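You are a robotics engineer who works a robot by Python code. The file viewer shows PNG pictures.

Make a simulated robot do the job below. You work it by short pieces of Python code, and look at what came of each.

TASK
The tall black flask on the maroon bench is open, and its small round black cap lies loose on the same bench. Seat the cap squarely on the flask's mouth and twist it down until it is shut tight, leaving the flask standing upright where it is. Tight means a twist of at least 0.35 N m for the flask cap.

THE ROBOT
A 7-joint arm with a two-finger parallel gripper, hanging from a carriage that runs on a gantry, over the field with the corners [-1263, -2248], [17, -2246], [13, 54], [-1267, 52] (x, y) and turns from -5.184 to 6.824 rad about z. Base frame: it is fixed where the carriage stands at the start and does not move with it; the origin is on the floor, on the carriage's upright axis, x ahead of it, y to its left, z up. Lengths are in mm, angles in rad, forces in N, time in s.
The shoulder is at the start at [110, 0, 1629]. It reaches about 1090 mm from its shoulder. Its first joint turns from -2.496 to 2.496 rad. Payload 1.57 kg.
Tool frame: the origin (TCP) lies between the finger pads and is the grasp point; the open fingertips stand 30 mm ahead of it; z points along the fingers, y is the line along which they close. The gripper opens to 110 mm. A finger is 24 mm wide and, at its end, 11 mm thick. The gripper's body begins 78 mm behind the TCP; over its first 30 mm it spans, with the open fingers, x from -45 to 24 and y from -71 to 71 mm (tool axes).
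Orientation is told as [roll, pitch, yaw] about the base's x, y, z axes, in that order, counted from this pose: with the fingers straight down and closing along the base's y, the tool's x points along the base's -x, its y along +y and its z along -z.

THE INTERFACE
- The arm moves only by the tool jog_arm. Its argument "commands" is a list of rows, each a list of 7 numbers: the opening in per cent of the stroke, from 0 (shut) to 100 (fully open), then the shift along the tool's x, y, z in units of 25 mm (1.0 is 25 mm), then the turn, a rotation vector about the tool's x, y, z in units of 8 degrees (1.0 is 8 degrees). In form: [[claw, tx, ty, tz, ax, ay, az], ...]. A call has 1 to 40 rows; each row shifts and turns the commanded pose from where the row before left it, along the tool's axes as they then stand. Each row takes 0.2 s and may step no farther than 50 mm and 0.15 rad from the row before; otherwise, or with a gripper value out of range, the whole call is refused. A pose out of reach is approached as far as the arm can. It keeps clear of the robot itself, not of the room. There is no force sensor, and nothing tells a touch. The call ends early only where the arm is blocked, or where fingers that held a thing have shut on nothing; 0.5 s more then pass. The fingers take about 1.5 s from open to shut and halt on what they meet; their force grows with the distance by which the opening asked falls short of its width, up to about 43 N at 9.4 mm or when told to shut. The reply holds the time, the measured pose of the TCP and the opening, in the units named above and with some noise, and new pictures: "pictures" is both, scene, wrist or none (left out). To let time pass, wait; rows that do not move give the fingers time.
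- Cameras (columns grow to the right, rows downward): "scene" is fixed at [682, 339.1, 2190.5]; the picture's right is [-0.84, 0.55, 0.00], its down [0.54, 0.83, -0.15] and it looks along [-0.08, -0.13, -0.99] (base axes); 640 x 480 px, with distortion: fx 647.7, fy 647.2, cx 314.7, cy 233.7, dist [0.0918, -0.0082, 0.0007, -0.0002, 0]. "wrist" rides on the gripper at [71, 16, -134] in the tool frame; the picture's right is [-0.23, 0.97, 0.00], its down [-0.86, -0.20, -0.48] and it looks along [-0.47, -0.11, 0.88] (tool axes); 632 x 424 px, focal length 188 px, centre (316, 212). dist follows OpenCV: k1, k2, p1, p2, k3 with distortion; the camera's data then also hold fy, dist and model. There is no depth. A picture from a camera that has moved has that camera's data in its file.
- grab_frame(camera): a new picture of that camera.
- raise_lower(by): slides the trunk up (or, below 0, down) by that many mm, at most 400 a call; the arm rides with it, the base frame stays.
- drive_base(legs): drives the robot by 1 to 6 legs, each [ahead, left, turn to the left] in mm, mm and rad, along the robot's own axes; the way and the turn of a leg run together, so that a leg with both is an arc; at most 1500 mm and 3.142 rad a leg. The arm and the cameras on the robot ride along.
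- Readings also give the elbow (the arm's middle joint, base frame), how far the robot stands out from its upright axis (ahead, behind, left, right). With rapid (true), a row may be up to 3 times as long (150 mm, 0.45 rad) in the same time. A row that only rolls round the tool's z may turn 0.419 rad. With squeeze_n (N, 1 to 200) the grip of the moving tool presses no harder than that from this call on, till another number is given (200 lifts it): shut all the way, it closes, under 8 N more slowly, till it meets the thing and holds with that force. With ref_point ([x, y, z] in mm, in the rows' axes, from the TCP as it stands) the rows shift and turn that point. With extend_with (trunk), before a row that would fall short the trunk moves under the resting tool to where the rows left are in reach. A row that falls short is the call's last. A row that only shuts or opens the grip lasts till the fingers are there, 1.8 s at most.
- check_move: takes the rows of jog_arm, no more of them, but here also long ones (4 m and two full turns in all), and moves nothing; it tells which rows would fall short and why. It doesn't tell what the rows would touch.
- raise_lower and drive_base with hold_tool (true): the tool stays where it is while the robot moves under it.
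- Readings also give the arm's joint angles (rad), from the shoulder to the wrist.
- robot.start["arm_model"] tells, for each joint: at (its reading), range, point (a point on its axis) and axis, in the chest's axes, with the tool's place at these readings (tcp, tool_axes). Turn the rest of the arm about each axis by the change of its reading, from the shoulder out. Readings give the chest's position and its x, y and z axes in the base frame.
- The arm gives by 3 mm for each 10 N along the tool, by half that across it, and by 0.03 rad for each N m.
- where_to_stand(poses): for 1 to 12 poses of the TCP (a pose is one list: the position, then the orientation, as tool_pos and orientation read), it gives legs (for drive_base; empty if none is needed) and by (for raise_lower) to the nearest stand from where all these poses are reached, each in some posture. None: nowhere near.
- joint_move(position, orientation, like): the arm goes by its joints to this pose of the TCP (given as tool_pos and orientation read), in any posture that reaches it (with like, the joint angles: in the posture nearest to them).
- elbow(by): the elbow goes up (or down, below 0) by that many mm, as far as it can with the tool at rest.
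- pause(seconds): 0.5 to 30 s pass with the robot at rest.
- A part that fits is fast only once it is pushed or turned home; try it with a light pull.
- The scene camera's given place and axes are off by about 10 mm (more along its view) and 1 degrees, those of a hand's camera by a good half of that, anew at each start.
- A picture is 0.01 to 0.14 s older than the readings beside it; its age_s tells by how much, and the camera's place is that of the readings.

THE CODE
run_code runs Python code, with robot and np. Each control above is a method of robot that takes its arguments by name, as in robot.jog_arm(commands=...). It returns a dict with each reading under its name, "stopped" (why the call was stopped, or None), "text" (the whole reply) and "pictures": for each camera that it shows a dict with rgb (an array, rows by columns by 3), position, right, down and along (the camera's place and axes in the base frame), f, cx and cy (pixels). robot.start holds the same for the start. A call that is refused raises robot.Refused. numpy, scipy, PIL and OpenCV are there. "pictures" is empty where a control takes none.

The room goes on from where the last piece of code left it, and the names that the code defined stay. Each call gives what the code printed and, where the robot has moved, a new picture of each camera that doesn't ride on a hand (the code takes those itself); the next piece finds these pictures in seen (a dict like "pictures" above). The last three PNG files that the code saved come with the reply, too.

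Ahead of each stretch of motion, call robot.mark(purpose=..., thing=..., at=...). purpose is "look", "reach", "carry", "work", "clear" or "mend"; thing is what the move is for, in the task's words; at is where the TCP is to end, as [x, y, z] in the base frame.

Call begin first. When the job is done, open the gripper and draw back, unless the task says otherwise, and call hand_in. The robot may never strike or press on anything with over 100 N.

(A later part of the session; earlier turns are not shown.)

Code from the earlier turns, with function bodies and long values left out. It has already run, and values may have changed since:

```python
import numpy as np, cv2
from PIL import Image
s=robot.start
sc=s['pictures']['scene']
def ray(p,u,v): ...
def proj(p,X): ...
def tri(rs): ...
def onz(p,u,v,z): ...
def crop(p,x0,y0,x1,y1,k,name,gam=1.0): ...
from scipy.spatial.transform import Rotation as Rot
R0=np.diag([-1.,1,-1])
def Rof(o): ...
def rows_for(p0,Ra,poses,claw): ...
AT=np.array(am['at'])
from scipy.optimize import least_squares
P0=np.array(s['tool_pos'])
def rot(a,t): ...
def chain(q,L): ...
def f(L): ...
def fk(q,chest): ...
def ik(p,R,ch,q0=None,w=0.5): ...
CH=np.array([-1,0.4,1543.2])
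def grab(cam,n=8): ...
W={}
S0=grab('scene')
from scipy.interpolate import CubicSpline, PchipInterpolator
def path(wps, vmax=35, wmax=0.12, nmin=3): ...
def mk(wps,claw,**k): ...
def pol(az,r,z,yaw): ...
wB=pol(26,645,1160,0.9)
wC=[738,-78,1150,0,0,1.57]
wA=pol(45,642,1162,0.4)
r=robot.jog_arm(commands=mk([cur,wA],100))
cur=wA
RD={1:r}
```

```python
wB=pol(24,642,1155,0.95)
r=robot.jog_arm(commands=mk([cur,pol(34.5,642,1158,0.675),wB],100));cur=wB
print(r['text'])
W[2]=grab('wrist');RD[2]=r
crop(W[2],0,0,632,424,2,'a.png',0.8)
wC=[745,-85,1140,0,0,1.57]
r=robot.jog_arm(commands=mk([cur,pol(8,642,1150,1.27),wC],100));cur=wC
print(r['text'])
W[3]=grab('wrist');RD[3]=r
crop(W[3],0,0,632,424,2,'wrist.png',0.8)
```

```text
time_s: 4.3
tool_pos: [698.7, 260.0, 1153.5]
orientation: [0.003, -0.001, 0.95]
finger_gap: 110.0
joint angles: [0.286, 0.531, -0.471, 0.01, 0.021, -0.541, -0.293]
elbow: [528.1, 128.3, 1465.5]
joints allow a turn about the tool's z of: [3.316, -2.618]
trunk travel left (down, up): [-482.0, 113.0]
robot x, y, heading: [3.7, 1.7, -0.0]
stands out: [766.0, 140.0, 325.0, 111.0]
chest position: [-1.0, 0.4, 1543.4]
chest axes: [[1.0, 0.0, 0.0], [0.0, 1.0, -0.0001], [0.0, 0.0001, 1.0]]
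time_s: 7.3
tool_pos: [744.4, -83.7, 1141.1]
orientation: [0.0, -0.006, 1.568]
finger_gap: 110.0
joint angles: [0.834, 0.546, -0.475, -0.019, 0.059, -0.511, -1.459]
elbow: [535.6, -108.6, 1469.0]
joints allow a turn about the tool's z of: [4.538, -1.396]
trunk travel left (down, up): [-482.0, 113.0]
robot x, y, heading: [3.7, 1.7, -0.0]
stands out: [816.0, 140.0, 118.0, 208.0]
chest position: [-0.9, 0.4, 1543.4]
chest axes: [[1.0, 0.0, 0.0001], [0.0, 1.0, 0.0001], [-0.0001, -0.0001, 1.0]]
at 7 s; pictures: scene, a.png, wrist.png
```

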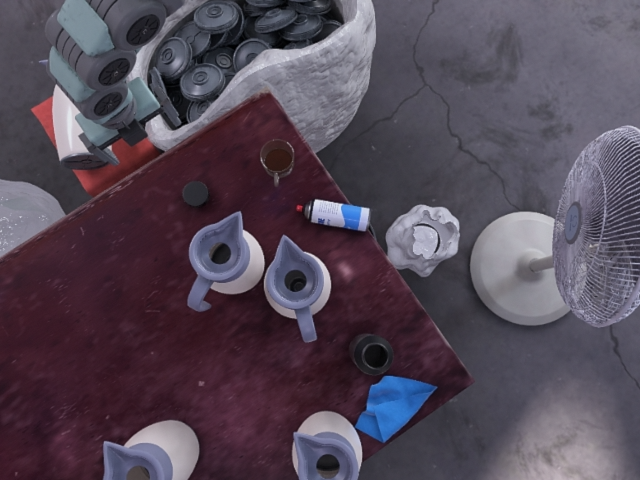

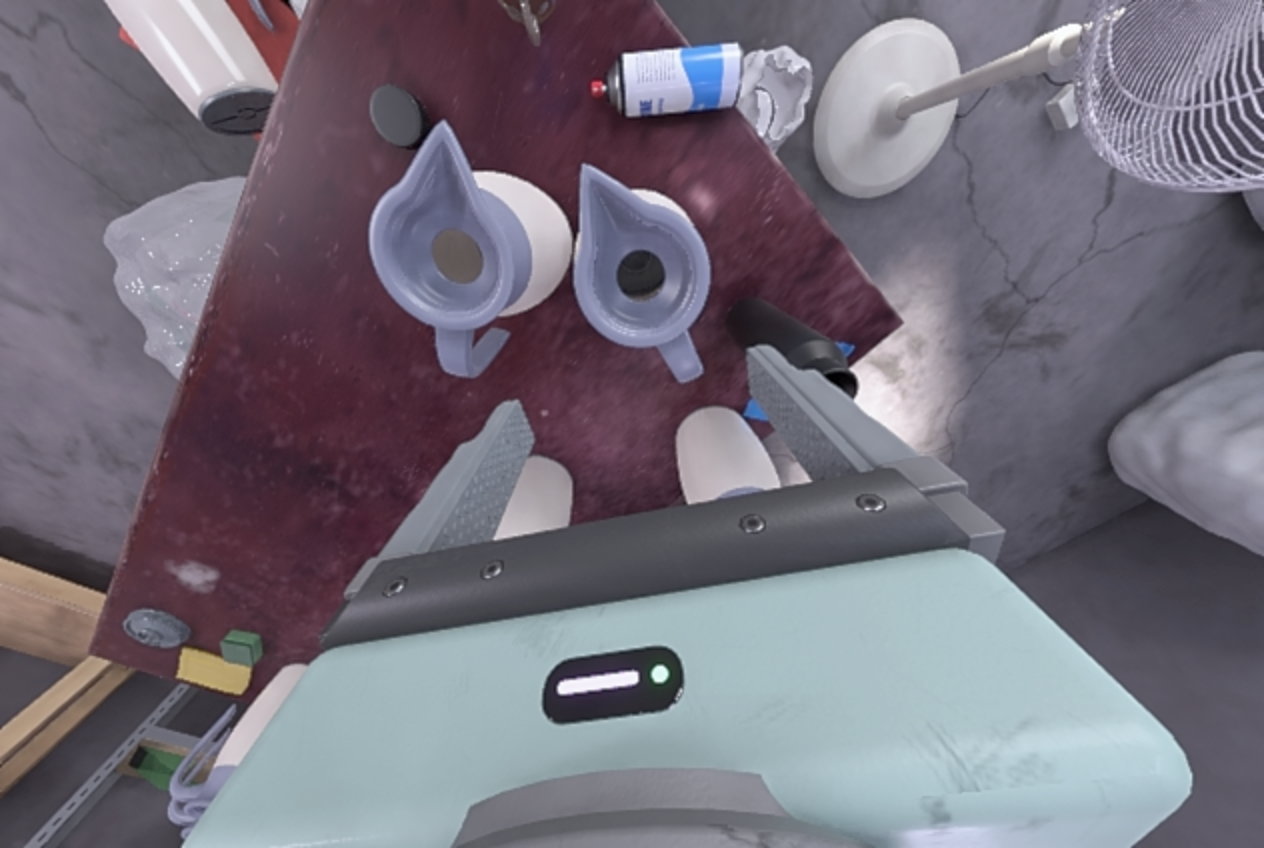

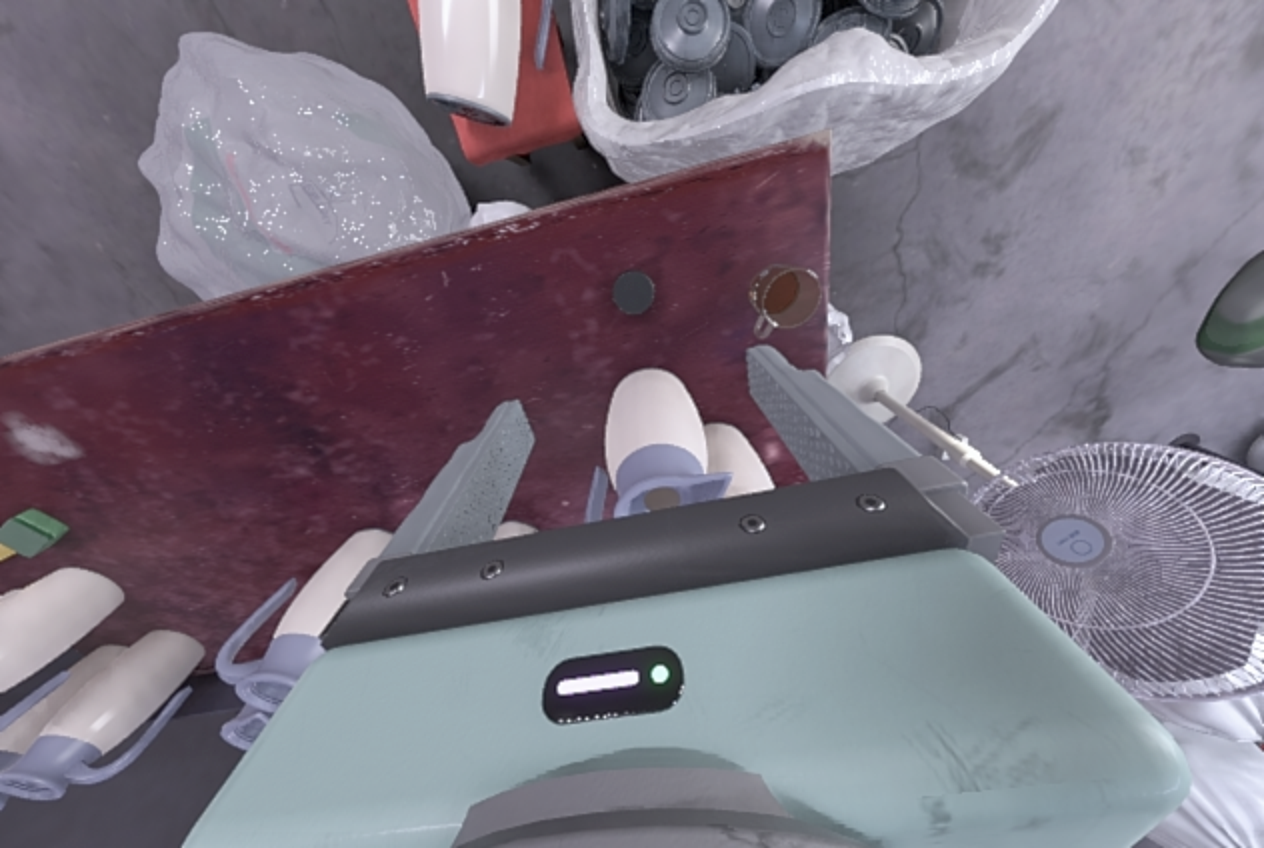

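```python
def corr(p,e):
    A=np.stack([p['right'],p['down'],p['along']],1)
    U,_,Vt=np.linalg.svd(A);A=U@Vt
    B=A@Rot.from_rotvec(e[3:6]).as_matrix()
    o=dict(p);o['position']=p['position']+A@e[:3];o['right'],o['down'],o['along']=B.T
    return o
obs={'cap':{'s':(195,193),0:(193,260.5),1:(137,170),2:(197.5,57.5),3:(316.3,146)},
'spout1':{'s':(240,211.5),1:(100,191.5),2:(221.5,60),3:(365,236)},
'spout2':{'s':(283.5,235),1:(145,176),2:(291.5,82)},
'corner':{'s':(473.5,381),0:(354.5,151),1:(381.5,114),2:(451,161)},
'nozzle':{'s':(299,208),0:(207.3,217.5),1:(183,117.3),2:(298.5,44.3)},
'spot':{'s':(201.2,383.2),2:(272,206.3)}}
PIC={'s':S0,**W}
def cams(x): return {k:corr(p,x[6:12] if k=='s' else x[:6]) for k,p in PIC.items()}
sig=np.array([4,4,4,.008,.008,.008,10,10,20,.017,.017,.017])
def f(x,pr=False):
    C=cams(x);res=[]
    for n,o in obs.items():
        X,_=tri([ray(C[k],*uv) for k,uv in o.items()])
        e=[proj(C[k],X)[0]-uv for k,uv in o.items()];res+=e
        if pr:print(n,X,np.abs(e).max())
    return np.r_[np.ravel(res)/0.6,x/sig]
xs=least_squares(f,np.zeros(12),x_scale=sig).x;print(xs);f(xs,True)
C=cams(xs)
gx=np.arange(430,1400,2.);gy=np.arange(-240,660,2.)
GX,GY=np.meshgrid(gx,gy)
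def ortho(p,z):
    X=np.stack([GX.ravel(),GY.ravel(),np.full(GX.size,z)],1)
    uv=proj(p,X).reshape(*GX.shape,2).astype(np.float32)
    im=cv2.remap(p['rgbf'].astype(np.float32),uv[...,0],uv[...,1],cv2.INTER_CUBIC)
    im[(((X-p['position'])@p['along'])<50).reshape(GX.shape)]=0
    return im
O=[ortho(C[k],700) for k in C]
Image.fromarray(np.clip(np.vstack([np.hstack(O[:3]),np.hstack(O[3:]+[O[0]])])*1.4,0,255).astype(np.uint8)).save('a.png')
```

```text
[-4.364 -0.096 -1.148 -0.001  0.013  0.007 -2.694  0.046 23.691 -0.013  0.     0.02 ]
cap [741.596 -65.272 717.137] 0.7265535947378794
spout1 [681.799  81.339 972.86 ] 0.9155340114759838
spout2 [639.641 164.691 971.417] 0.5713887309667314
corner [466.77  630.078 698.072] 0.4509836494834758
nozzle [566.745  98.163 725.52 ] 0.6444630513001925
spot [963.296 296.104 698.198] 0.028281805100021984
at 7 s; pictures: a.png
```

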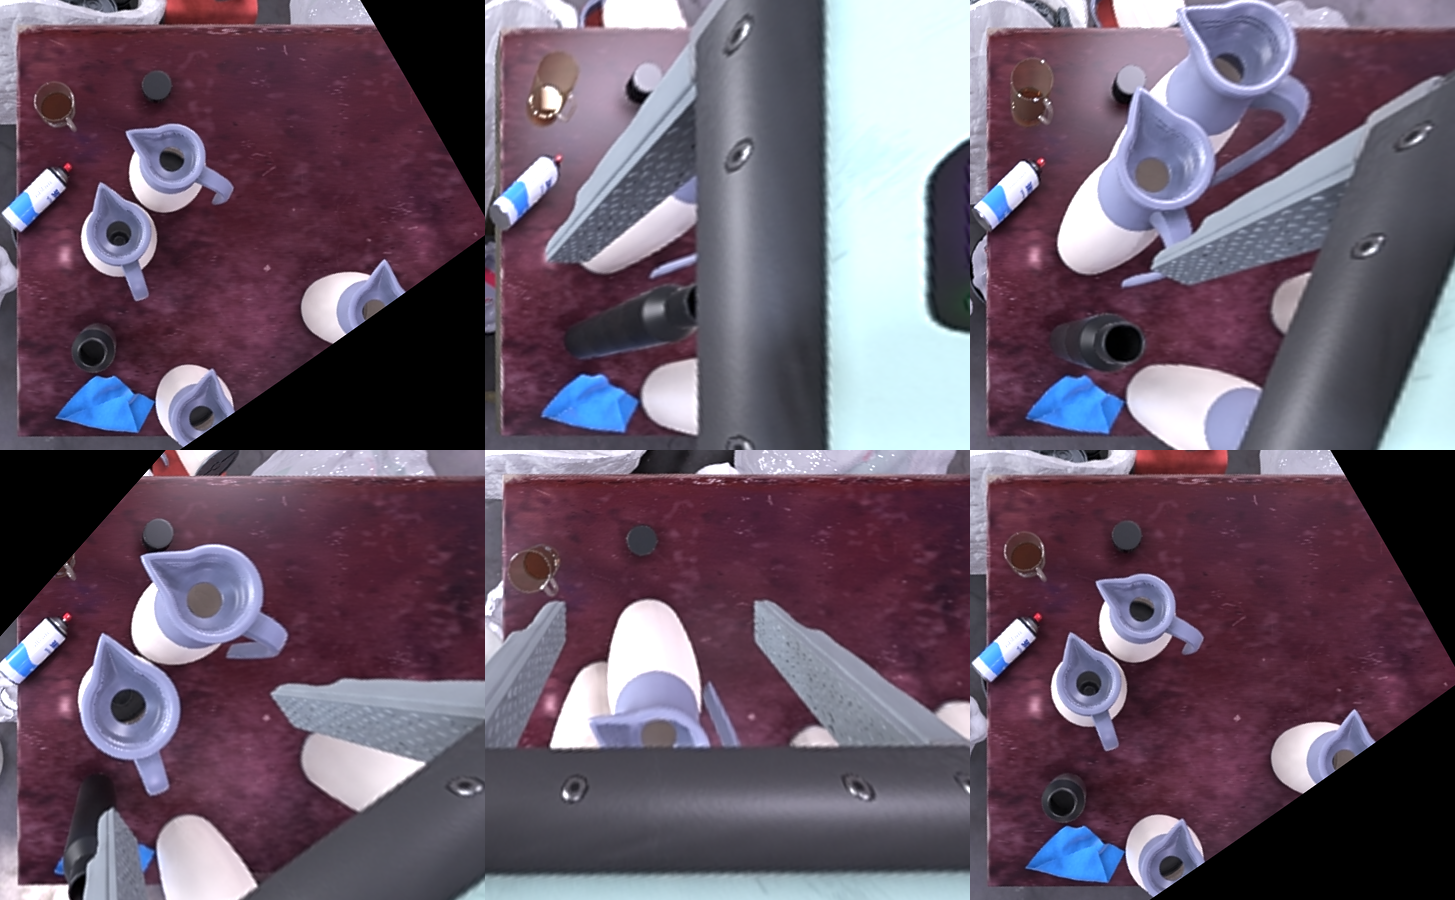

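```python
from scipy.ndimage import gaussian_filter as gf, binary_erosion
def tmask(im):
    b=gf(im,(1.5,1.5,0));return (b[...,0]>b[...,1]*1.25+3)&(b[...,0]>b[...,2]*1.05)&(b[...,0]<175)&(b[...,2]>b[...,1])&(GX>475)&(GY>-175)&(GY<620)
def matches(C,z,h=14,sr=5):
    O={k:ortho(C[k],z) for k in C};M={k:binary_erosion(tmask(O[k]),iterations=3) for k in C}
    G={}
    for k in C:
        g=np.log(np.clip(O[k].sum(2),10,None));G[k]=(gf(g,0.9)-gf(g,4)).astype(np.float32)
    out=[];ks=list(C)
    for i,a in enumerate(ks):
        for b in ks[i+1:]:
            m=M[a]&M[b]
            for y in range(h+sr,len(gy)-h-sr,14):
                for x in range(h+sr,len(gx)-h-sr,14):
                    if m[y-h:y+h+1,x-h:x+h+1].mean()<0.98:continue
                    cc=cv2.matchTemplate(G[b][y-h-sr:y+h+sr+1,x-h-sr:x+h+sr+1],G[a][y-h:y+h+1,x-h:x+h+1],cv2.TM_CCOEFF_NORMED)
                    j,k=np.unravel_index(cc.argmax(),cc.shape)
                    if cc.max()<0.7 or min(j,k)==0 or max(j,k)==2*sr:continue
                    dx=k-sr+0.5*(cc[j,k-1]-cc[j,k+1])/(cc[j,k-1]-2*cc[j,k]+cc[j,k+1]);dy=j-sr+0.5*(cc[j-1,k]-cc[j+1,k])/(cc[j-1,k]-2*cc[j,k]+cc[j+1,k])
                    out.append((a,b,proj(C[a],[gx[x],gy[y],z])[0],proj(C[b],[gx[x]+2*dx,gy[y]+2*dy,z])[0]))
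    D={}
    for a,b,u,v in out:D.setdefault((a,b),[]).append(np.r_[u,v])
    return {k:np.array(v) for k,v in D.items()}
def onzv(p,uv,z):
    if 'dist' in p:
        K=np.array([[p['f'],0,p['cx']],[0,p['fy'],p['cy']],[0,0,1]])
        xy=cv2.undistortPoints(np.ascontiguousarray(uv[:,None,:]),K,np.array(p['dist'],float))[:,0]
    else: xy=(uv-[p['cx'],p['cy']])/p['f']
    d=p['along']+xy[:,:1]*p['right']+xy[:,1:]*p['down']
    return p['position']+d*((z-p['position'][2])/d[:,2:])
def cams(x):
    C={k:corr(p,x[6:12] if k=='s' else x[:6]) for k,p in PIC.items()}
    if len(x)>13:
        for k in C:
            if k!='s':C[k]['f']*=1+x[13];C[k]['cx']+=x[14];C[k]['cy']+=x[15]
    return C
sig2=np.r_[sig,1000,0.004,0.7,0.7]
def ba(x0,D):
    def g(x):
        C=cams(x);res=[(onzv(C[a],m[:,:2],700+x[12])-onzv(C[b],m[:,2:],700+x[12]))[:,:2].ravel()/0.7 for (a,b),m in D.items()]
        for n,o in obs.items():
            X,_=tri([ray(C[k],*uv) for k,uv in o.items()]);res+=[(proj(C[k],X)[0]-uv)/0.6 for k,uv in o.items()]
        return np.r_[np.concatenate(res),x/sig2]
    r=least_squares(g,x0,x_scale=np.minimum(sig2,10),loss='soft_l1')
    print('rms',np.median(np.abs(r.fun))*1.48,'\nx',r.x,'\nsd',np.sqrt(np.diag(np.linalg.inv(r.jac.T@r.jac))));return r.x
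xb=np.r_[xs,0,0,0,0]
for it in range(2):
    D=matches(cams(xb),700+xb[12]);print({k:len(v) for k,v in D.items()});xb=ba(xb,D)
C=cams(xb)
for n,o in obs.items():print(n,tri([ray(C[k],*uv) for k,uv in o.items()])[0])
print('mouth',tri([ray(C['s'],375.3,355.6),ray(C[1],303.3,191.2)]))
for dz in [-240,-270,-300]:
    for p,y in [([742,-65,733],1.57),([742,-65,1060],1.57),([611,435,1060],3),([611,435,920],3)]:
        az=np.arctan2(p[1],p[0]-110)
        print(dz,p,*ik(np.array(p),Rof([0,0,y]),CH+[0,0,dz],[-az+.5,0.4,-0.3,0.05,0,-0.5,az-y]))
```

```text
{('s', 0): 15, ('s', 1): 54, ('s', 2): 187, ('s', 3): 147, (0, 1): 20, (0, 2): 13, (1, 2): 61, (1, 3): 16, (2, 3): 130}
rms 0.5231787257360793 
x [-4.335  2.458 -4.688  0.001  0.014  0.005 -7.258 -3.711 15.06  -0.015  0.003  0.017  5.708 -0.006  0.032 -0.912] 
sd [0.529 3.207 5.865 0.002 0.001 0.    1.752 2.061 6.788 0.001 0.001 0.001 6.714 0.004 0.137 0.449]
{('s', 0): 15, ('s', 1): 56, ('s', 2): 189, ('s', 3): 148, (0, 1): 21, (0, 2): 14, (1, 2): 63, (1, 3): 16, (2, 3): 130}
rms 0.4481773577565305 
x [-4.366  3.13  -4.877  0.001  0.014  0.005 -6.714 -3.366 14.431 -0.014  0.003  0.017  6.382 -0.007  0.042 -0.858] 
sd [0.528 3.404 6.196 0.002 0.001 0.    1.729 2.07  7.202 0.001 0.001 0.001 7.127 0.004 0.135 0.454]
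cap [742.374 -64.802 726.911]
spout1 [682.442  81.409 980.539]
spout2 [640.432 164.483 978.634]
corner [466.056 629.859 707.567]
nozzle [567.439  98.223 735.126]
spot [963.151 296.837 707.956]
mouth (array([625.564, 441.052, 975.017]), [np.float64(0.26114864482126876), np.float64(0.26114864482118255)])
-240 [742, -65, 733] [ 0.489  0.418 -0.25   0.013 -0.154 -0.448 -1.545] 0.0005253502074954409
-240 [742, -65, 1060] [ 0.806  0.574 -0.46   0.095  0.136 -0.681 -1.4  ] 0.0017839544295210146
-240 [611, 435, 1060] [-0.21   0.586 -0.331  0.067  0.125 -0.661 -2.086] 0.0011028969525932297
-240 [611, 435, 920] [-0.174  0.511 -0.366  0.043 -0.026 -0.572 -2.099] 0.0011104528133848634
-270 [742, -65, 733] [ 0.61   0.43  -0.332  0.012 -0.173 -0.466 -1.506] 0.000930397235862233
-270 [742, -65, 1060] [ 0.789  0.61  -0.439  0.078  0.223 -0.681 -1.394] 0.001734468597918271
-270 [611, 435, 1060] [-0.251  0.604 -0.299  0.065  0.151 -0.676 -2.096] 0.0010867863943648057
-270 [611, 435, 920] [-0.161  0.525 -0.374  0.051  0.003 -0.593 -2.091] 0.0011689484428378083
-300 [742, -65, 733] [ 0.693  0.444 -0.389  0.014 -0.168 -0.485 -1.479] 0.0013197328624997011
-300 [742, -65, 1060] [ 0.76   0.644 -0.412  0.06   0.295 -0.681 -1.402] 0.0017471823952445755
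-300 [611, 435, 1060] [-0.301  0.631 -0.263  0.049  0.18  -0.681 -2.114] 0.001166357038906081
-300 [611, 435, 920] [-0.159  0.541 -0.373  0.058  0.036 -0.613 -2.085] 0.001180678337281166
at 7 s; pictures: none, as the robot has not moved
```

```python
RD[0]=s
# nominal camera in tool frame from readings
for k in range(4):
    Rt=Rof(RD[k]['orientation']);pf,Rf,_=fk(np.array(RD[k]['joint angles']),np.array(RD[k]['chest position']))
    print(Rt.T@(W[k]['position']-RD[k]['tool_pos']),Rf.T@(W[k]['position']-pf),Rf.T@W[k]['right'],Rf.T@W[k]['along'])
pf,Rf,_=fk(AT,CH);print(Rf.T@(W[0]['position']-pf),Rf.T@W[0]['right'],Rf.T@W[0]['down'],Rf.T@W[0]['along'])
crop(W[3],220,185,290,245,14,'a.png',0.9)
crop(W[3],360,160,430,220,14,'b.png',0.9)
```

```text
[  71.8     15.368 -131.615] [  69.101   14.132 -132.814] [-0.23   0.973  0.002] [-0.466 -0.112  0.878]
[  72.701   16.389 -133.906] [  71.411   15.758 -133.973] [-0.227  0.974 -0.002] [-0.469 -0.108  0.877]
[  72.136   17.564 -133.02 ] [  71.616   17.053 -133.84 ] [-0.228  0.974  0.   ] [-0.465 -0.109  0.879]
[  71.562   17.898 -131.632] [  72.272   18.134 -132.215] [-0.229  0.973 -0.   ] [-0.467 -0.109  0.878]
[  70.049   14.663 -133.076] [-0.228  0.974 -0.   ] [-0.855 -0.2   -0.479] [-0.466 -0.109  0.878]
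at 7 s; pictures: a.png, b.png
```

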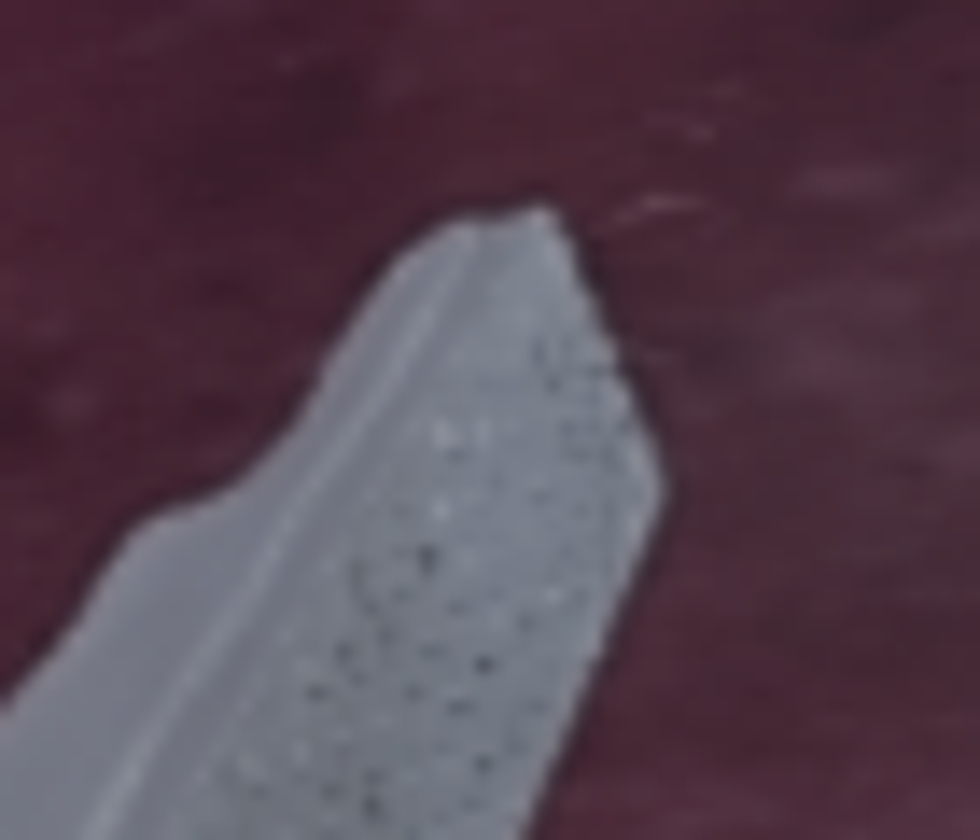

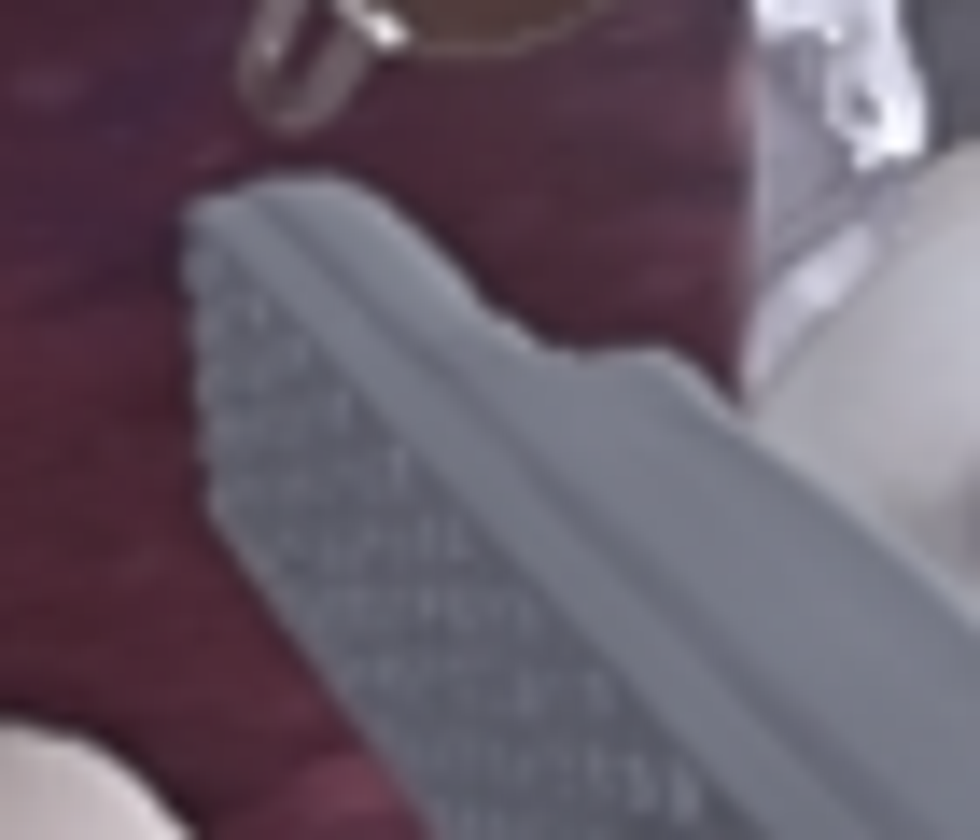

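```python
TC={'position':np.array([71.3,16.4,-133.6]),'right':np.array([-0.228,0.974,0]),'down':np.array([-0.855,-0.2,-0.479]),'along':np.array([-0.466,-0.109,0.878]),'f':188.4,'cx':316.,'cy':212.}
def wc(p,x):
    c=corr(p,x[:6]);c['f']*=1+x[13];c['cx']+=x[14]-.5;c['cy']+=x[15]-.5;return c
def cams(x): return {k:(corr(p,x[6:12]) if k=='s' else wc(p,x)) for k,p in PIC.items()}
FP=np.array([[12,-55,30],[-12,-55,30],[12,55,30],[-12,55,30]],float);FU=np.array([[258.6,198.8],[267.2,219.1],[372.4,174.1],[374.4,195.9]])
sig2=np.r_[sig,1000,0.004,0.3,0.3]
def ba(x0,D):
    def g(x):
        C=cams(x);res=[(onzv(C[a],m[:,:2],700+x[12])-onzv(C[b],m[:,2:],700+x[12]))[:,:2].ravel()/0.9 for (a,b),m in D.items()]
        for n,o in obs.items():
            X,_=tri([ray(C[k],*uv) for k,uv in o.items()]);res+=[(proj(C[k],X)[0]-uv)/0.8 for k,uv in o.items()]
        res.append((proj(wc(TC,x),FP)-FU).ravel()/0.4)
        return np.r_[np.concatenate(res),x/sig2]
    r=least_squares(g,x0,x_scale=np.minimum(sig2,10),loss='soft_l1')
    print('rms',np.median(np.abs(r.fun))*1.48,'\nx',r.x,'\nsd',np.sqrt(np.diag(np.linalg.inv(r.jac.T@r.jac))),'\nfing',(proj(wc(TC,r.x),FP)-FU).ravel());return r.x
xb=ba(xb,D);C=cams(xb)
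for n,o in obs.items():print(n,tri([ray(C[k],*uv) for k,uv in o.items()])[0])
print('mouth',tri([ray(C['s'],375.3,355.6),ray(C[1],303.3,191.2)]))
TH=np.linspace(0,2*np.pi,48,endpoint=False)
def circ(c,r,th=TH): return np.array(c,float)+np.stack([r*np.cos(th),r*np.sin(th),0*th],1)
def over(p,curves,half=30,k=8,gam=0.6,ctr=None):
    uv=[proj(p,c) for c in curves];m=np.vstack(uv).mean(0) if ctr is None else np.array(ctr);x0,y0=(m-half).round().astype(int)
    im=cv2.getRectSubPix(p['rgbf'].astype(np.float32),(2*half,2*half),(x0+half-.5,y0+half-.5))
    im=cv2.resize((im/255)**gam*255,None,fx=k,fy=k,interpolation=cv2.INTER_CUBIC).clip(0,255).astype(np.uint8)
    for i,u in enumerate(uv):
        for a in u: cv2.circle(im,tuple(((a-[x0,y0]+.5)*k).astype(int).tolist()),1,[(0,255,0),(255,255,0),(0,255,255),(255,0,0),(255,0,255)][i%5],-1)
    return im
zt=700+xb[12];cap=tri([ray(C[k],*uv) for k,uv in obs['cap'].items()])[0]
Image.fromarray(np.hstack([over(C[k],[circ(cap,29),circ([cap[0],cap[1],zt],29)],24,8) for k in [0,1,2,3]])).save('a.png')
```

```text
rms 0.3856077075365647 
x [-2.874 -0.539 -3.941 -0.002  0.013  0.005 -4.666 -2.025 21.367 -0.014  0.002  0.018 -0.583  0.001  0.753  0.192] 
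sd [0.334 0.325 1.097 0.001 0.001 0.    1.95  2.139 1.062 0.001 0.001 0.001 0.756 0.002 0.155 0.24 ] 
fing [ 0.08  -0.452  0.125 -0.028  0.46  -1.328  0.554  0.378]
cap [741.985 -64.756 720.139]
spout1 [681.362  81.212 974.759]
spout2 [639.309 164.604 973.161]
corner [466.076 630.101 700.227]
nozzle [567.029  98.582 728.674]
spot [962.975 296.912 700.964]
mouth (array([625.148, 441.554, 967.596]), [np.float64(0.34189574238504633), np.float64(0.3418957423848699)])
at 7 s; pictures: a.png
```

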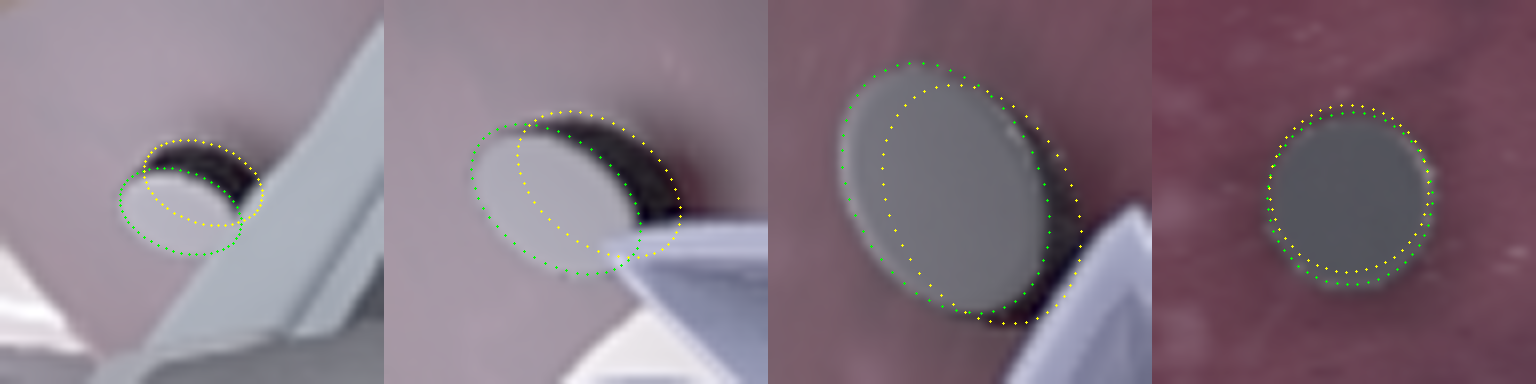

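```python
robot.mark(purpose='reach',thing='flask cap',at=[742,-65,733])
r=robot.raise_lower(by=-250);print(r['text'])
W[4]=grab('wrist');RD[4]=r;PIC[4]=W[4]
def toolpose(p):
    A=corr(p,np.zeros(6));B=corr(TC,np.zeros(6))
    R=np.stack([A['right'],A['down'],A['along']],1)@np.stack([B['right'],B['down'],B['along']],1).T
    return p['position']-R@TC['position'],R
def eul(R): return Rot.from_matrix(R@R0.T).as_euler('xyz')
for k in W: 
    a,b=toolpose(W[k]);print(k,a,eul(b))
crop(W[4],0,0,632,424,2,'wrist.png',0.8)
C=cams(xb)
Image.fromarray(over(C[4],[circ(cap,29),circ([cap[0],cap[1],zt],29)],30,12)).save('a.png')
```

```text
time_s: 10.8
tool_pos: [744.9, -84.0, 890.1]
orientation: [0.0, -0.002, 1.567]
finger_gap: 110.0
joint angles: [0.833, 0.552, -0.475, -0.024, 0.073, -0.508, -1.457]
elbow: [533.4, -108.4, 1220.4]
trunk travel left (down, up): [-232.0, 363.0]
robot x, y, heading: [3.7, 1.7, -0.0]
stands out: [817.0, 140.0, 118.0, 208.0]
chest position: [0.2, 0.0, 1292.2]
chest axes: [[1.0, 0.0, 0.0002], [0.0, 1.0, 0.0], [-0.0002, 0.0, 1.0]]
0 [ 400.155  518.973 1162.467] [0. 0. 0.]
1 [ 561.898  453.276 1160.147] [0.003 0.001 0.402]
2 [ 697.245  259.862 1152.864] [ 0.003 -0.     0.95 ]
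3 [ 742.764  -84.055 1139.054] [-0.001 -0.005  1.571]
4 [744.348 -84.962 889.09 ] [ 0.001 -0.006  1.57 ]
at 11 s; pictures: scene, wrist.png, a.png
```

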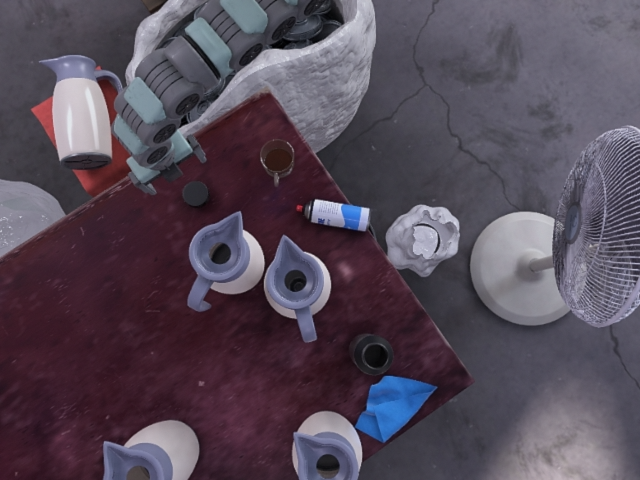

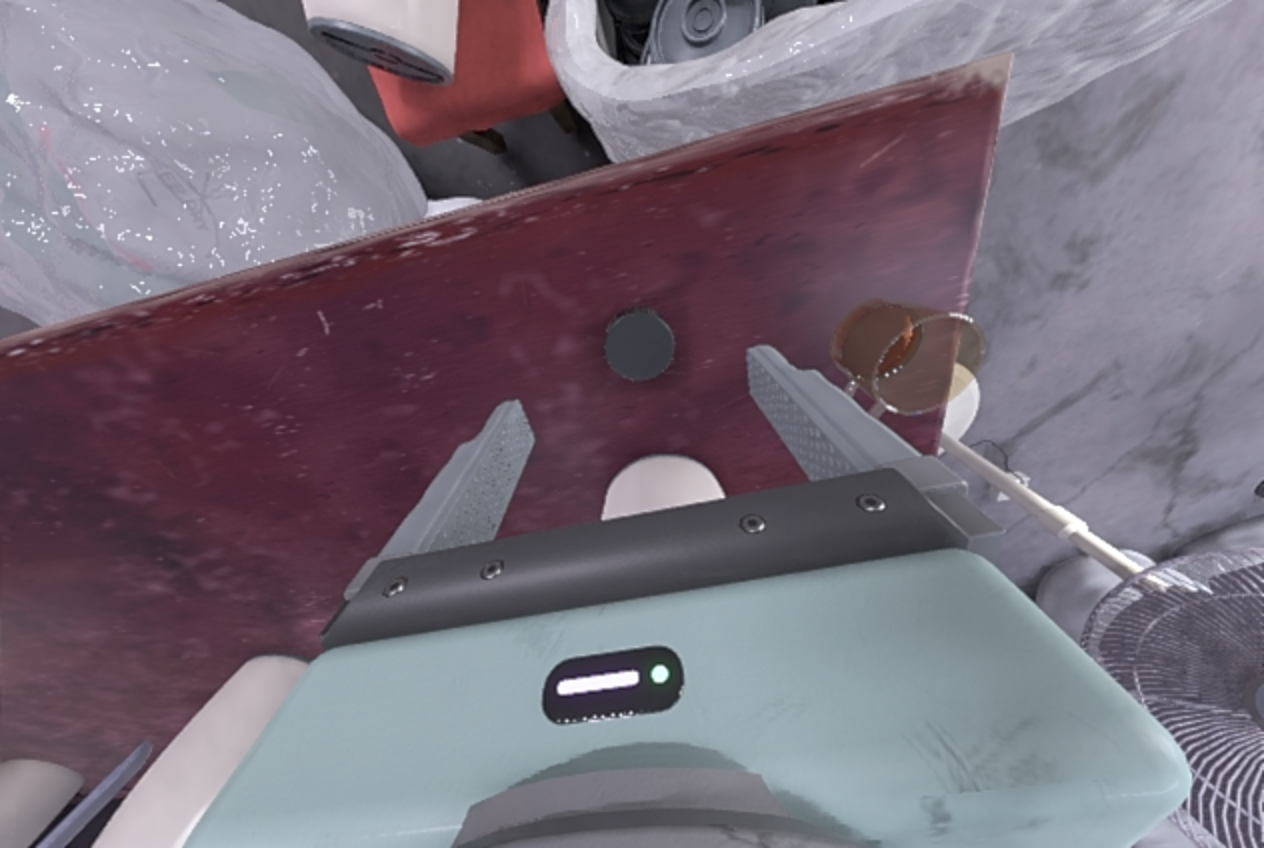

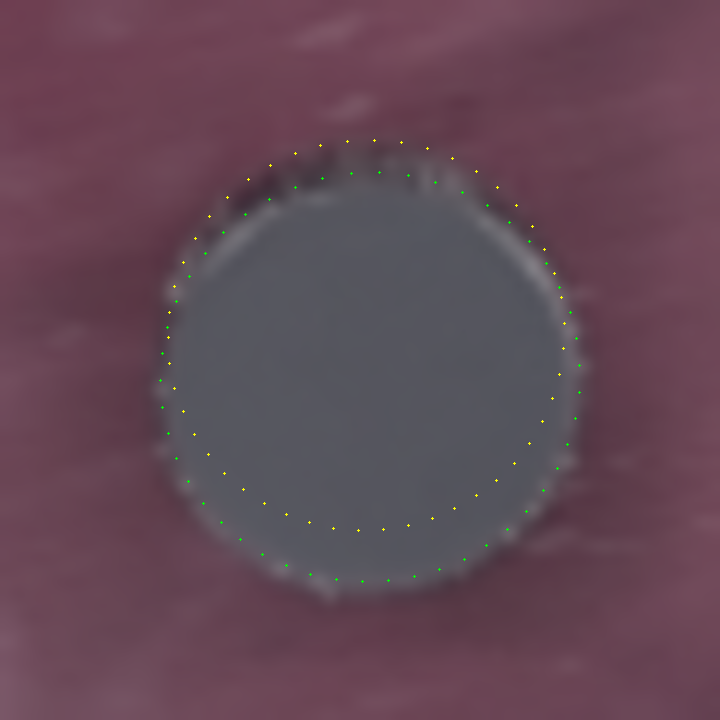

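```python
D=matches(cams(xb),700+xb[12]);print({k:len(v) for k,v in D.items()});xb=ba(xb,D);C=cams(xb)
cur=[745,-85,890,0,0,1.57]
tg=[742.3,-64,734,0,0,1.57]
rows=mk([cur,[742.5,-65.5,790,0,0,1.57],tg],75,vmax=28)
print(robot.check_move(commands=rows)['text'])
r=robot.jog_arm(commands=rows);cur=tg;print(r['text'])
W[5]=grab('wrist');RD[5]=r
a,b=toolpose(W[5]);print(a,eul(b))
crop(W[5],0,0,632,424,2,'wrist.png',0.8)
Image.fromarray(over(wc(W[5],xb),[circ([742,-64,720],29),circ([742,-64,700],29)],60,8)).save('a.png')
```

```text
{('s', 0): 15, ('s', 1): 56, ('s', 2): 189, ('s', 3): 147, ('s', 4): 103, (0, 1): 21, (0, 2): 14, (1, 2): 63, (1, 3): 16, (1, 4): 14, (2, 3): 130, (2, 4): 113, (3, 4): 150}
rms 0.4285620331675122 
x [-2.409  0.039 -5.588 -0.006  0.012  0.005  1.486  3.246 25.478 -0.011 -0.002  0.019 -4.106  0.008  0.443  1.737] 
sd [0.231 0.279 0.566 0.    0.001 0.    1.618 1.819 0.875 0.001 0.001 0.    0.574 0.    0.105 0.088] 
fing [-0.313 -0.33  -0.261  0.082 -0.168 -1.233 -0.039  0.482]
every row is in reach
time_s: 12.8
tool_pos: [741.2, -62.3, 733.4]
orientation: [0.003, -0.002, 1.569]
finger_gap: 83.3
joint angles: [0.541, 0.447, -0.29, -0.024, -0.127, -0.428, -1.506]
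elbow: [546.2, -74.0, 1102.4]
joints allow a turn about the tool's z of: [4.712, -1.396]
trunk travel left (down, up): [-232.0, 363.0]
robot x, y, heading: [3.7, 1.7, -0.0]
stands out: [799.0, 140.0, 118.0, 159.0]
chest position: [0.0, 0.2, 1292.2]
chest axes: [[1.0, 0.0, 0.0], [0.0, 1.0, 0.0001], [0.0, -0.0001, 1.0]]
[740.274 -62.442 733.564] [ 0.002 -0.003  1.569]
at 13 s; pictures: scene, wrist.png, a.png
```

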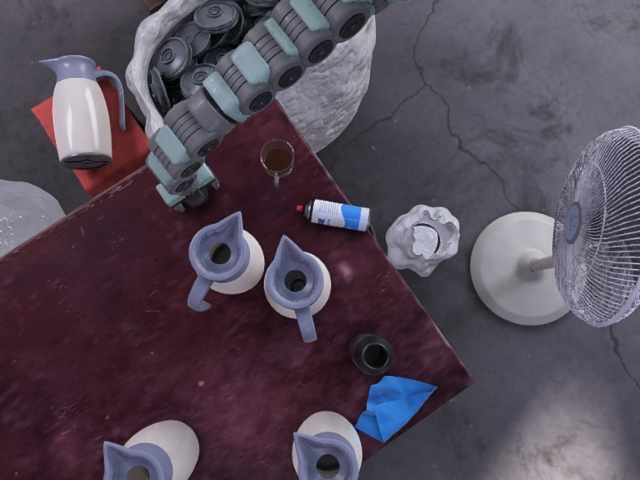

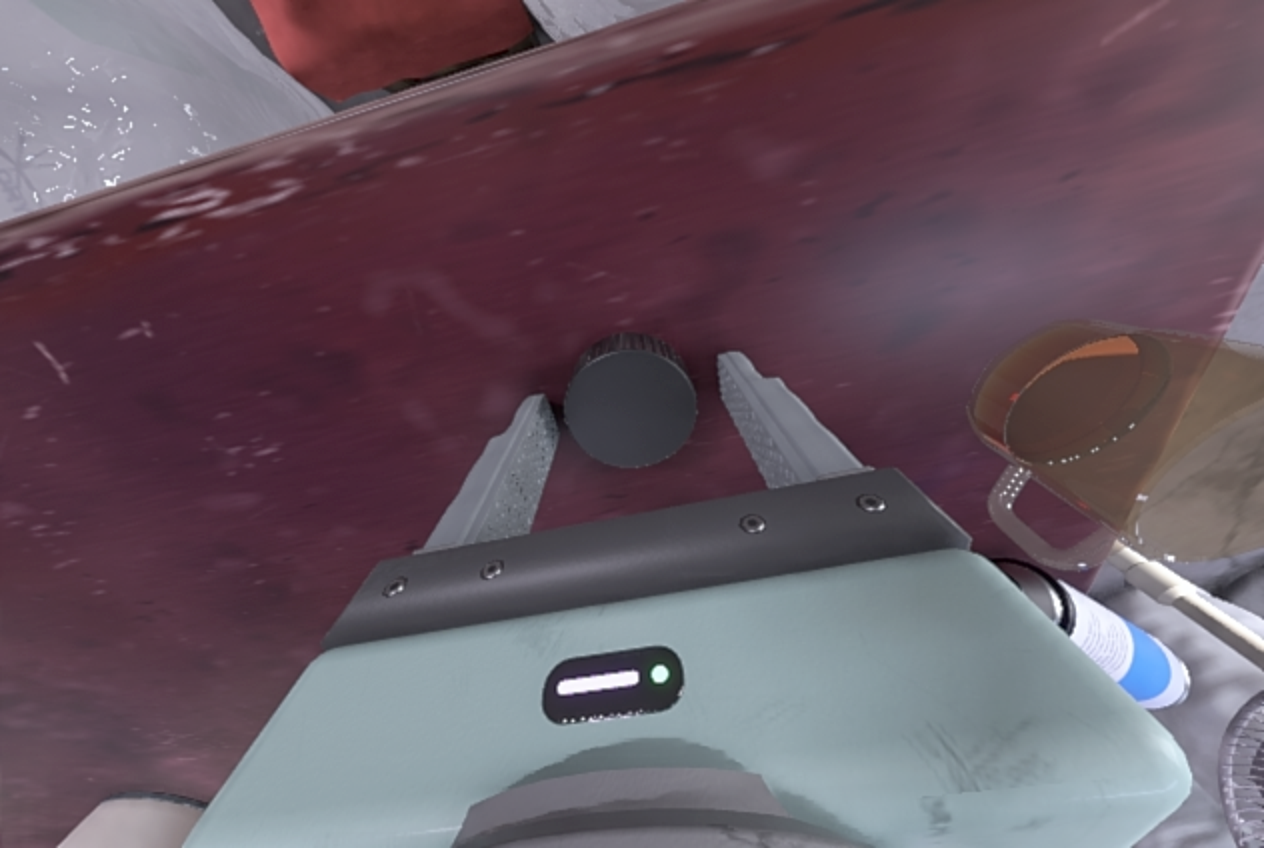

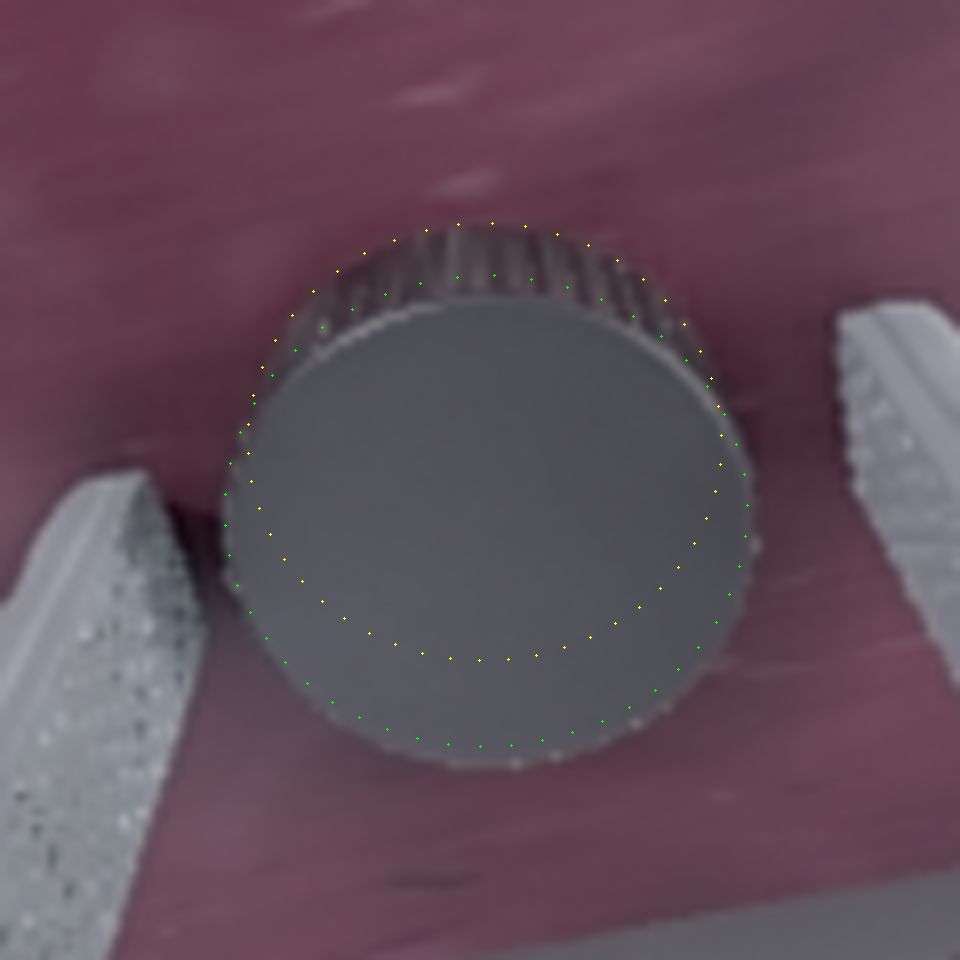

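```python
PIC[5]=W[5]
def pert(p,e):
    t,_=toolpose(p);R=Rot.from_rotvec(e[3:]).as_matrix();o=dict(p)
    o['position']=t+R@(p['position']-t)+e[:3]
    for k in ['right','down','along']:o[k]=R@p[k]
    return o
def cams(x):
    C={};i=16
    for k,p in PIC.items():
        if k=='s':C[k]=corr(p,x[6:12])
        else:
            C[k]=wc(pert(p,x[i:i+6]) if len(x)>=i+6 else p,x);i+=6
    return C
def ba(x0,D,sp=0.8,sr=0.0015):
    n=len(PIC)-1;sg=np.r_[sig,1000,0.004,0.3,0.3,np.tile([sp]*3+[sr]*3,n)];x0=np.r_[x0,np.zeros(len(sg)-len(x0))]
    def g(x):
        C=cams(x);res=[(onzv(C[a],m[:,:2],700+x[12])-onzv(C[b],m[:,2:],700+x[12]))[:,:2].ravel()/0.7 for (a,b),m in D.items()]
        for n,o in obs.items():
            X,_=tri([ray(C[k],*uv) for k,uv in o.items()]);res+=[(proj(C[k],X)[0]-uv)/0.8 for k,uv in o.items()]
        res.append((proj(wc(TC,x),FP)-FU).ravel()/0.4)
        e=np.concatenate(res);e=np.sign(e)*np.sqrt(2*(np.sqrt(1+e*e)-1))
        return np.r_[e,x/sg]
    r=least_squares(g,x0,x_scale=np.minimum(sg,10),max_nfev=15)
    print('rms',np.median(np.abs(r.fun))*1.48,'\nx',r.x[:16],'\nsd',np.sqrt(np.diag(np.linalg.inv(r.jac.T@r.jac)))[:16],'\nfing',(proj(wc(TC,r.x),FP)-FU).ravel());print(r.x[16:].reshape(-1,6));return r.x
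D=matches(cams(xb),700+xb[12]);print({k:len(v) for k,v in D.items()});xb=ba(xb,D);C=cams(xb)
from scipy.ndimage import map_coordinates
def edgepts(p,c,r,th,feat,span=4,sign=1):
    # radial edge search round a level circle; returns pixel points
    out=[];rr=np.arange(r-span,r+span,0.1)
    for t in th:
        X=np.array(c)+np.stack([rr*np.cos(t),rr*np.sin(t),0*rr],1);uv=proj(p,X)
        v=map_coordinates(feat,[uv[:,1],uv[:,0]],order=3);g=np.gradient(gf(v,3))*sign;out.append(uv[g.argmax()])
    return np.array(out)
def fitc(P):
    r=least_squares(lambda x:np.linalg.norm(P[:,:2]-x[:2],axis=1)-x[2],np.r_[P[:,:2].mean(0),25],loss='soft_l1',f_scale=0.3);return r.x,np.median(np.abs(r.fun))
def red(p): return (p['rgbf'][...,0]-p['rgbf'][...,1])/(p['rgbf'].sum(2)+20)
for k in ['s',3,4,5]:
    th=np.radians(np.arange(-20,200,5)+(180 if k=='s' else 0))
    uv=edgepts(C[k],[742,-63,721],29.5,th,red(C[k]))
    print(k,[fitc(onzv(C[k],uv,z)) for z in (718,722,726)])
print(toolpose(pert(W[5],xb[-6:]))[0])
```

```text
{('s', 0): 15, ('s', 1): 55, ('s', 2): 188, ('s', 3): 149, ('s', 4): 105, ('s', 5): 66, (0, 1): 21, (0, 2): 14, (1, 2): 62, (1, 3): 16, (1, 4): 14, (2, 3): 130, (2, 4): 113, (2, 5): 48, (3, 4): 153, (3, 5): 59, (4, 5): 49}
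rms 0.2212886980080294 
x [-2.701 -0.803 -4.864 -0.001  0.01   0.005  2.223 -1.297 20.633 -0.013 -0.002  0.018 -1.166  0.001  0.044 -0.019] 
sd [0.293 0.29  0.703 0.001 0.001 0.001 2.159 2.598 1.896 0.002 0.001 0.001 0.799 0.002 0.129 0.187] 
fing [ 0.103 -0.065  0.084  0.226 -0.109 -0.851  0.022  0.727]
[[-0.436  0.564  0.245  0.     0.     0.   ]
 [ 0.147 -0.346 -0.561 -0.     0.001 -0.   ]
 [ 0.032 -0.396 -0.658  0.001 -0.     0.001]
 [ 0.754 -0.219 -0.124  0.001  0.001 -0.   ]
 [-0.331  0.541  0.909 -0.001 -0.001 -0.001]
 [-0.146 -0.141  0.221 -0.001 -0.001 -0.   ]]
s [(array([741.963, -65.654,  29.993]), np.float64(0.2989325879885296)), (array([741.786, -64.546,  29.91 ]), np.float64(0.2981139669345172)), (array([741.609, -63.438,  29.828]), np.float64(0.29729550719010334))]
3 [(array([741.469, -63.769,  30.63 ]), np.float64(0.30096404638195473)), (array([741.381, -64.459,  30.411]), np.float64(0.29877737321980646)), (array([741.293, -65.149,  30.192]), np.float64(0.2965907503249756))]
4 [(array([741.853, -62.438,  30.263]), np.float64(0.17861497164297724)), (array([741.692, -63.701,  29.872]), np.float64(0.17632018969286278)), (array([741.531, -64.963,  29.48 ]), np.float64(0.17402346731410567))]
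5 [(array([742.243, -61.056,  30.548]), np.float64(0.17021794518400135)), (array([741.811, -63.059,  29.751]), np.float64(0.16546140955099808)), (array([741.38 , -65.061,  28.953]), np.float64(0.16071809173586438))]
[740.127 -62.583 733.785]
at 13 s; pictures: none, as the robot has not moved
```

```python
tg=[743.5,-66,733.3,0,0,1.57]
rows=rows_for(cur[:3],Rof(cur[3:]),[(tg[:3],Rof(tg[3:]))],68)+[[0,0,0,0,0,0,0]]
r=robot.jog_arm(commands=rows);cur=tg;print(r['text'])
W[6]=grab('wrist');RD[6]=r
a,b=toolpose(W[6]);print(a,eul(b))
c6=wc(W[6],xb);th=np.radians(np.arange(20,160,4))
uv=edgepts(c6,[741.5,-64.5,725],29.5,th,red(c6));print(fitc(onzv(c6,uv,725)))
Image.fromarray(over(c6,[circ([a[0],a[1],725],29.2),circ([a[0],a[1],700],29.2)],60,8)).save('a.png')
```

```text
time_s: 14.1
tool_pos: [744.3, -64.2, 733.2]
orientation: [0.001, -0.002, 1.571]
finger_gap: 56.8
joint angles: [0.527, 0.443, -0.278, -0.017, -0.127, -0.433, -1.52]
elbow: [549.5, -76.2, 1101.6]
joints allow a turn about the tool's z of: [4.712, -1.396]
trunk travel left (down, up): [-232.0, 363.0]
robot x, y, heading: [3.7, 1.7, -0.0]
stands out: [800.0, 140.0, 118.0, 161.0]
chest position: [0.1, 0.1, 1292.2]
chest axes: [[1.0, 0.0, 0.0001], [0.0, 1.0, 0.0], [-0.0001, 0.0, 1.0]]
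[742.343 -64.717 732.713] [ 0.002 -0.001  1.57 ]
(array([741.847, -64.52 ,  28.024]), np.float64(0.12359169419385552))
at 14 s; pictures: scene, a.png
```

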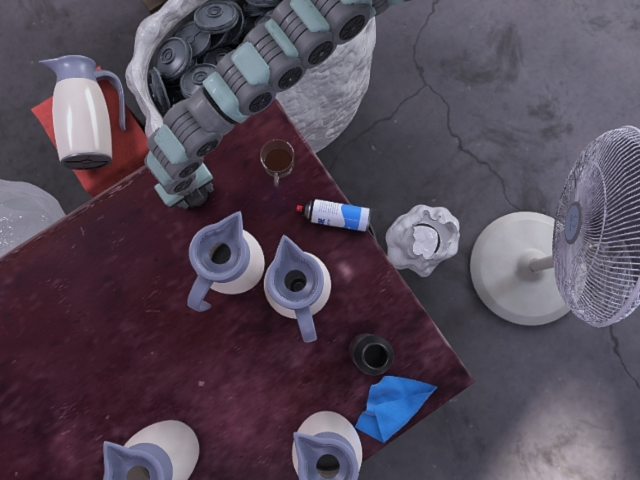

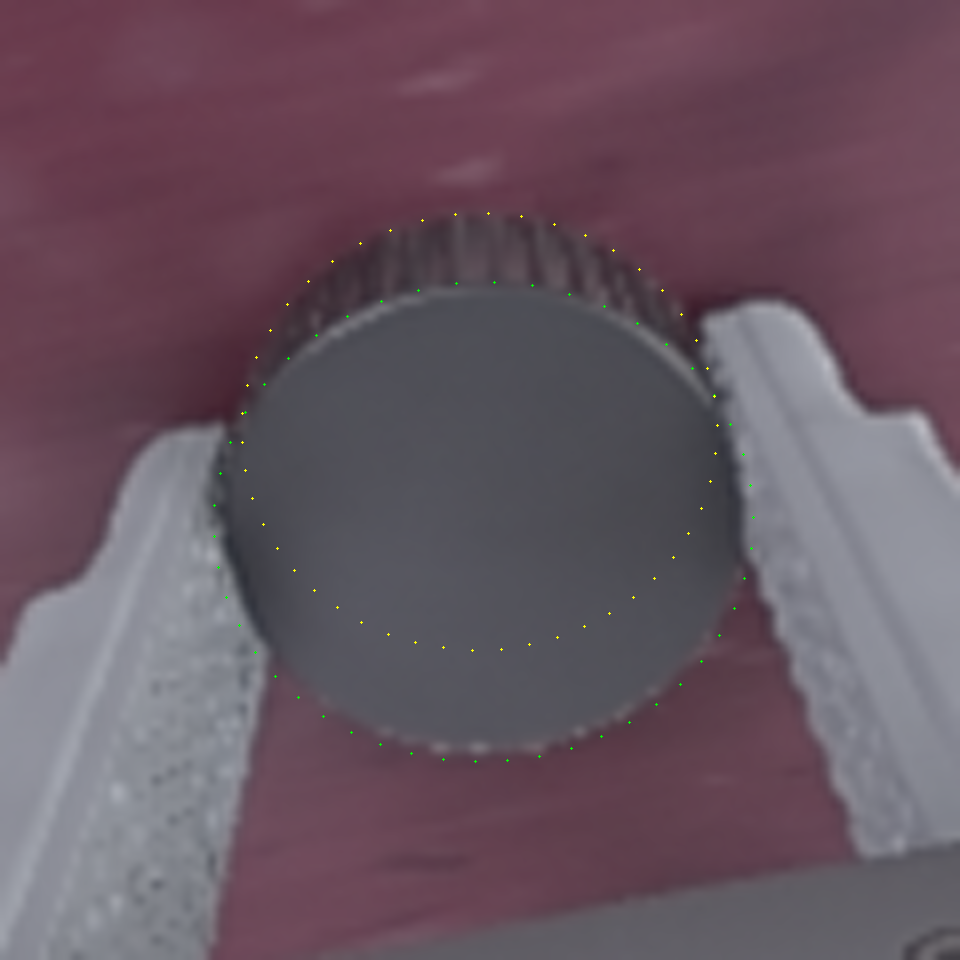

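```python
M=tri([ray(C['s'],375.3,355.6),ray(C[1],303.3,191.2)])[0];print(M)
def flask(c,zm=None,rm=24.5,rb=36.5,zn=18,zs=45):
    return [circ(c,rm),circ(c-[0,0,zn],rm),circ(c-[0,0,zs],rb),circ([c[0],c[1],700],rb)]
Image.fromarray(np.vstack([np.hstack([over(C[k],flask(M),40,8) for k in kk]) for kk in (['s',0],[1,2])])).save('a.png')
wD=pol(31,668,1065,3.35);wE=[M[0],M[1],1040,0,0,3.78]
wps=[cur,[743.5,-66,850,0,0,1.6],[744,-62,985,0,0,1.95],[750,-20,1055,0,0,2.2],pol(6,648,1070,2.5),pol(18,657,1070,2.9),wD]
rows=mk(wps,0);print(len(rows),robot.check_move(commands=rows)['text'])
print(robot.check_move(commands=mk(wps+[wE],0))['text'])
ch=np.array(r['chest position'])
for z in (1040,980):print(ik(np.array([M[0],M[1],z]),Rof([0,0,3.78]),ch,[-.2,.5,-.3,.05,0,-.6,-2.8]))
```

```text
[623.525 441.871 970.04 ]
23 every row is in reach
every row is in reach
(array([-0.323,  0.587, -0.257,  0.049,  0.1  , -0.645, -2.916]), np.float64(0.0009304950753959491))
(array([-0.278,  0.554, -0.292,  0.045,  0.053, -0.61 , -2.908]), np.float64(0.0008768556129505713))
at 14 s; pictures: scene, a.png
```

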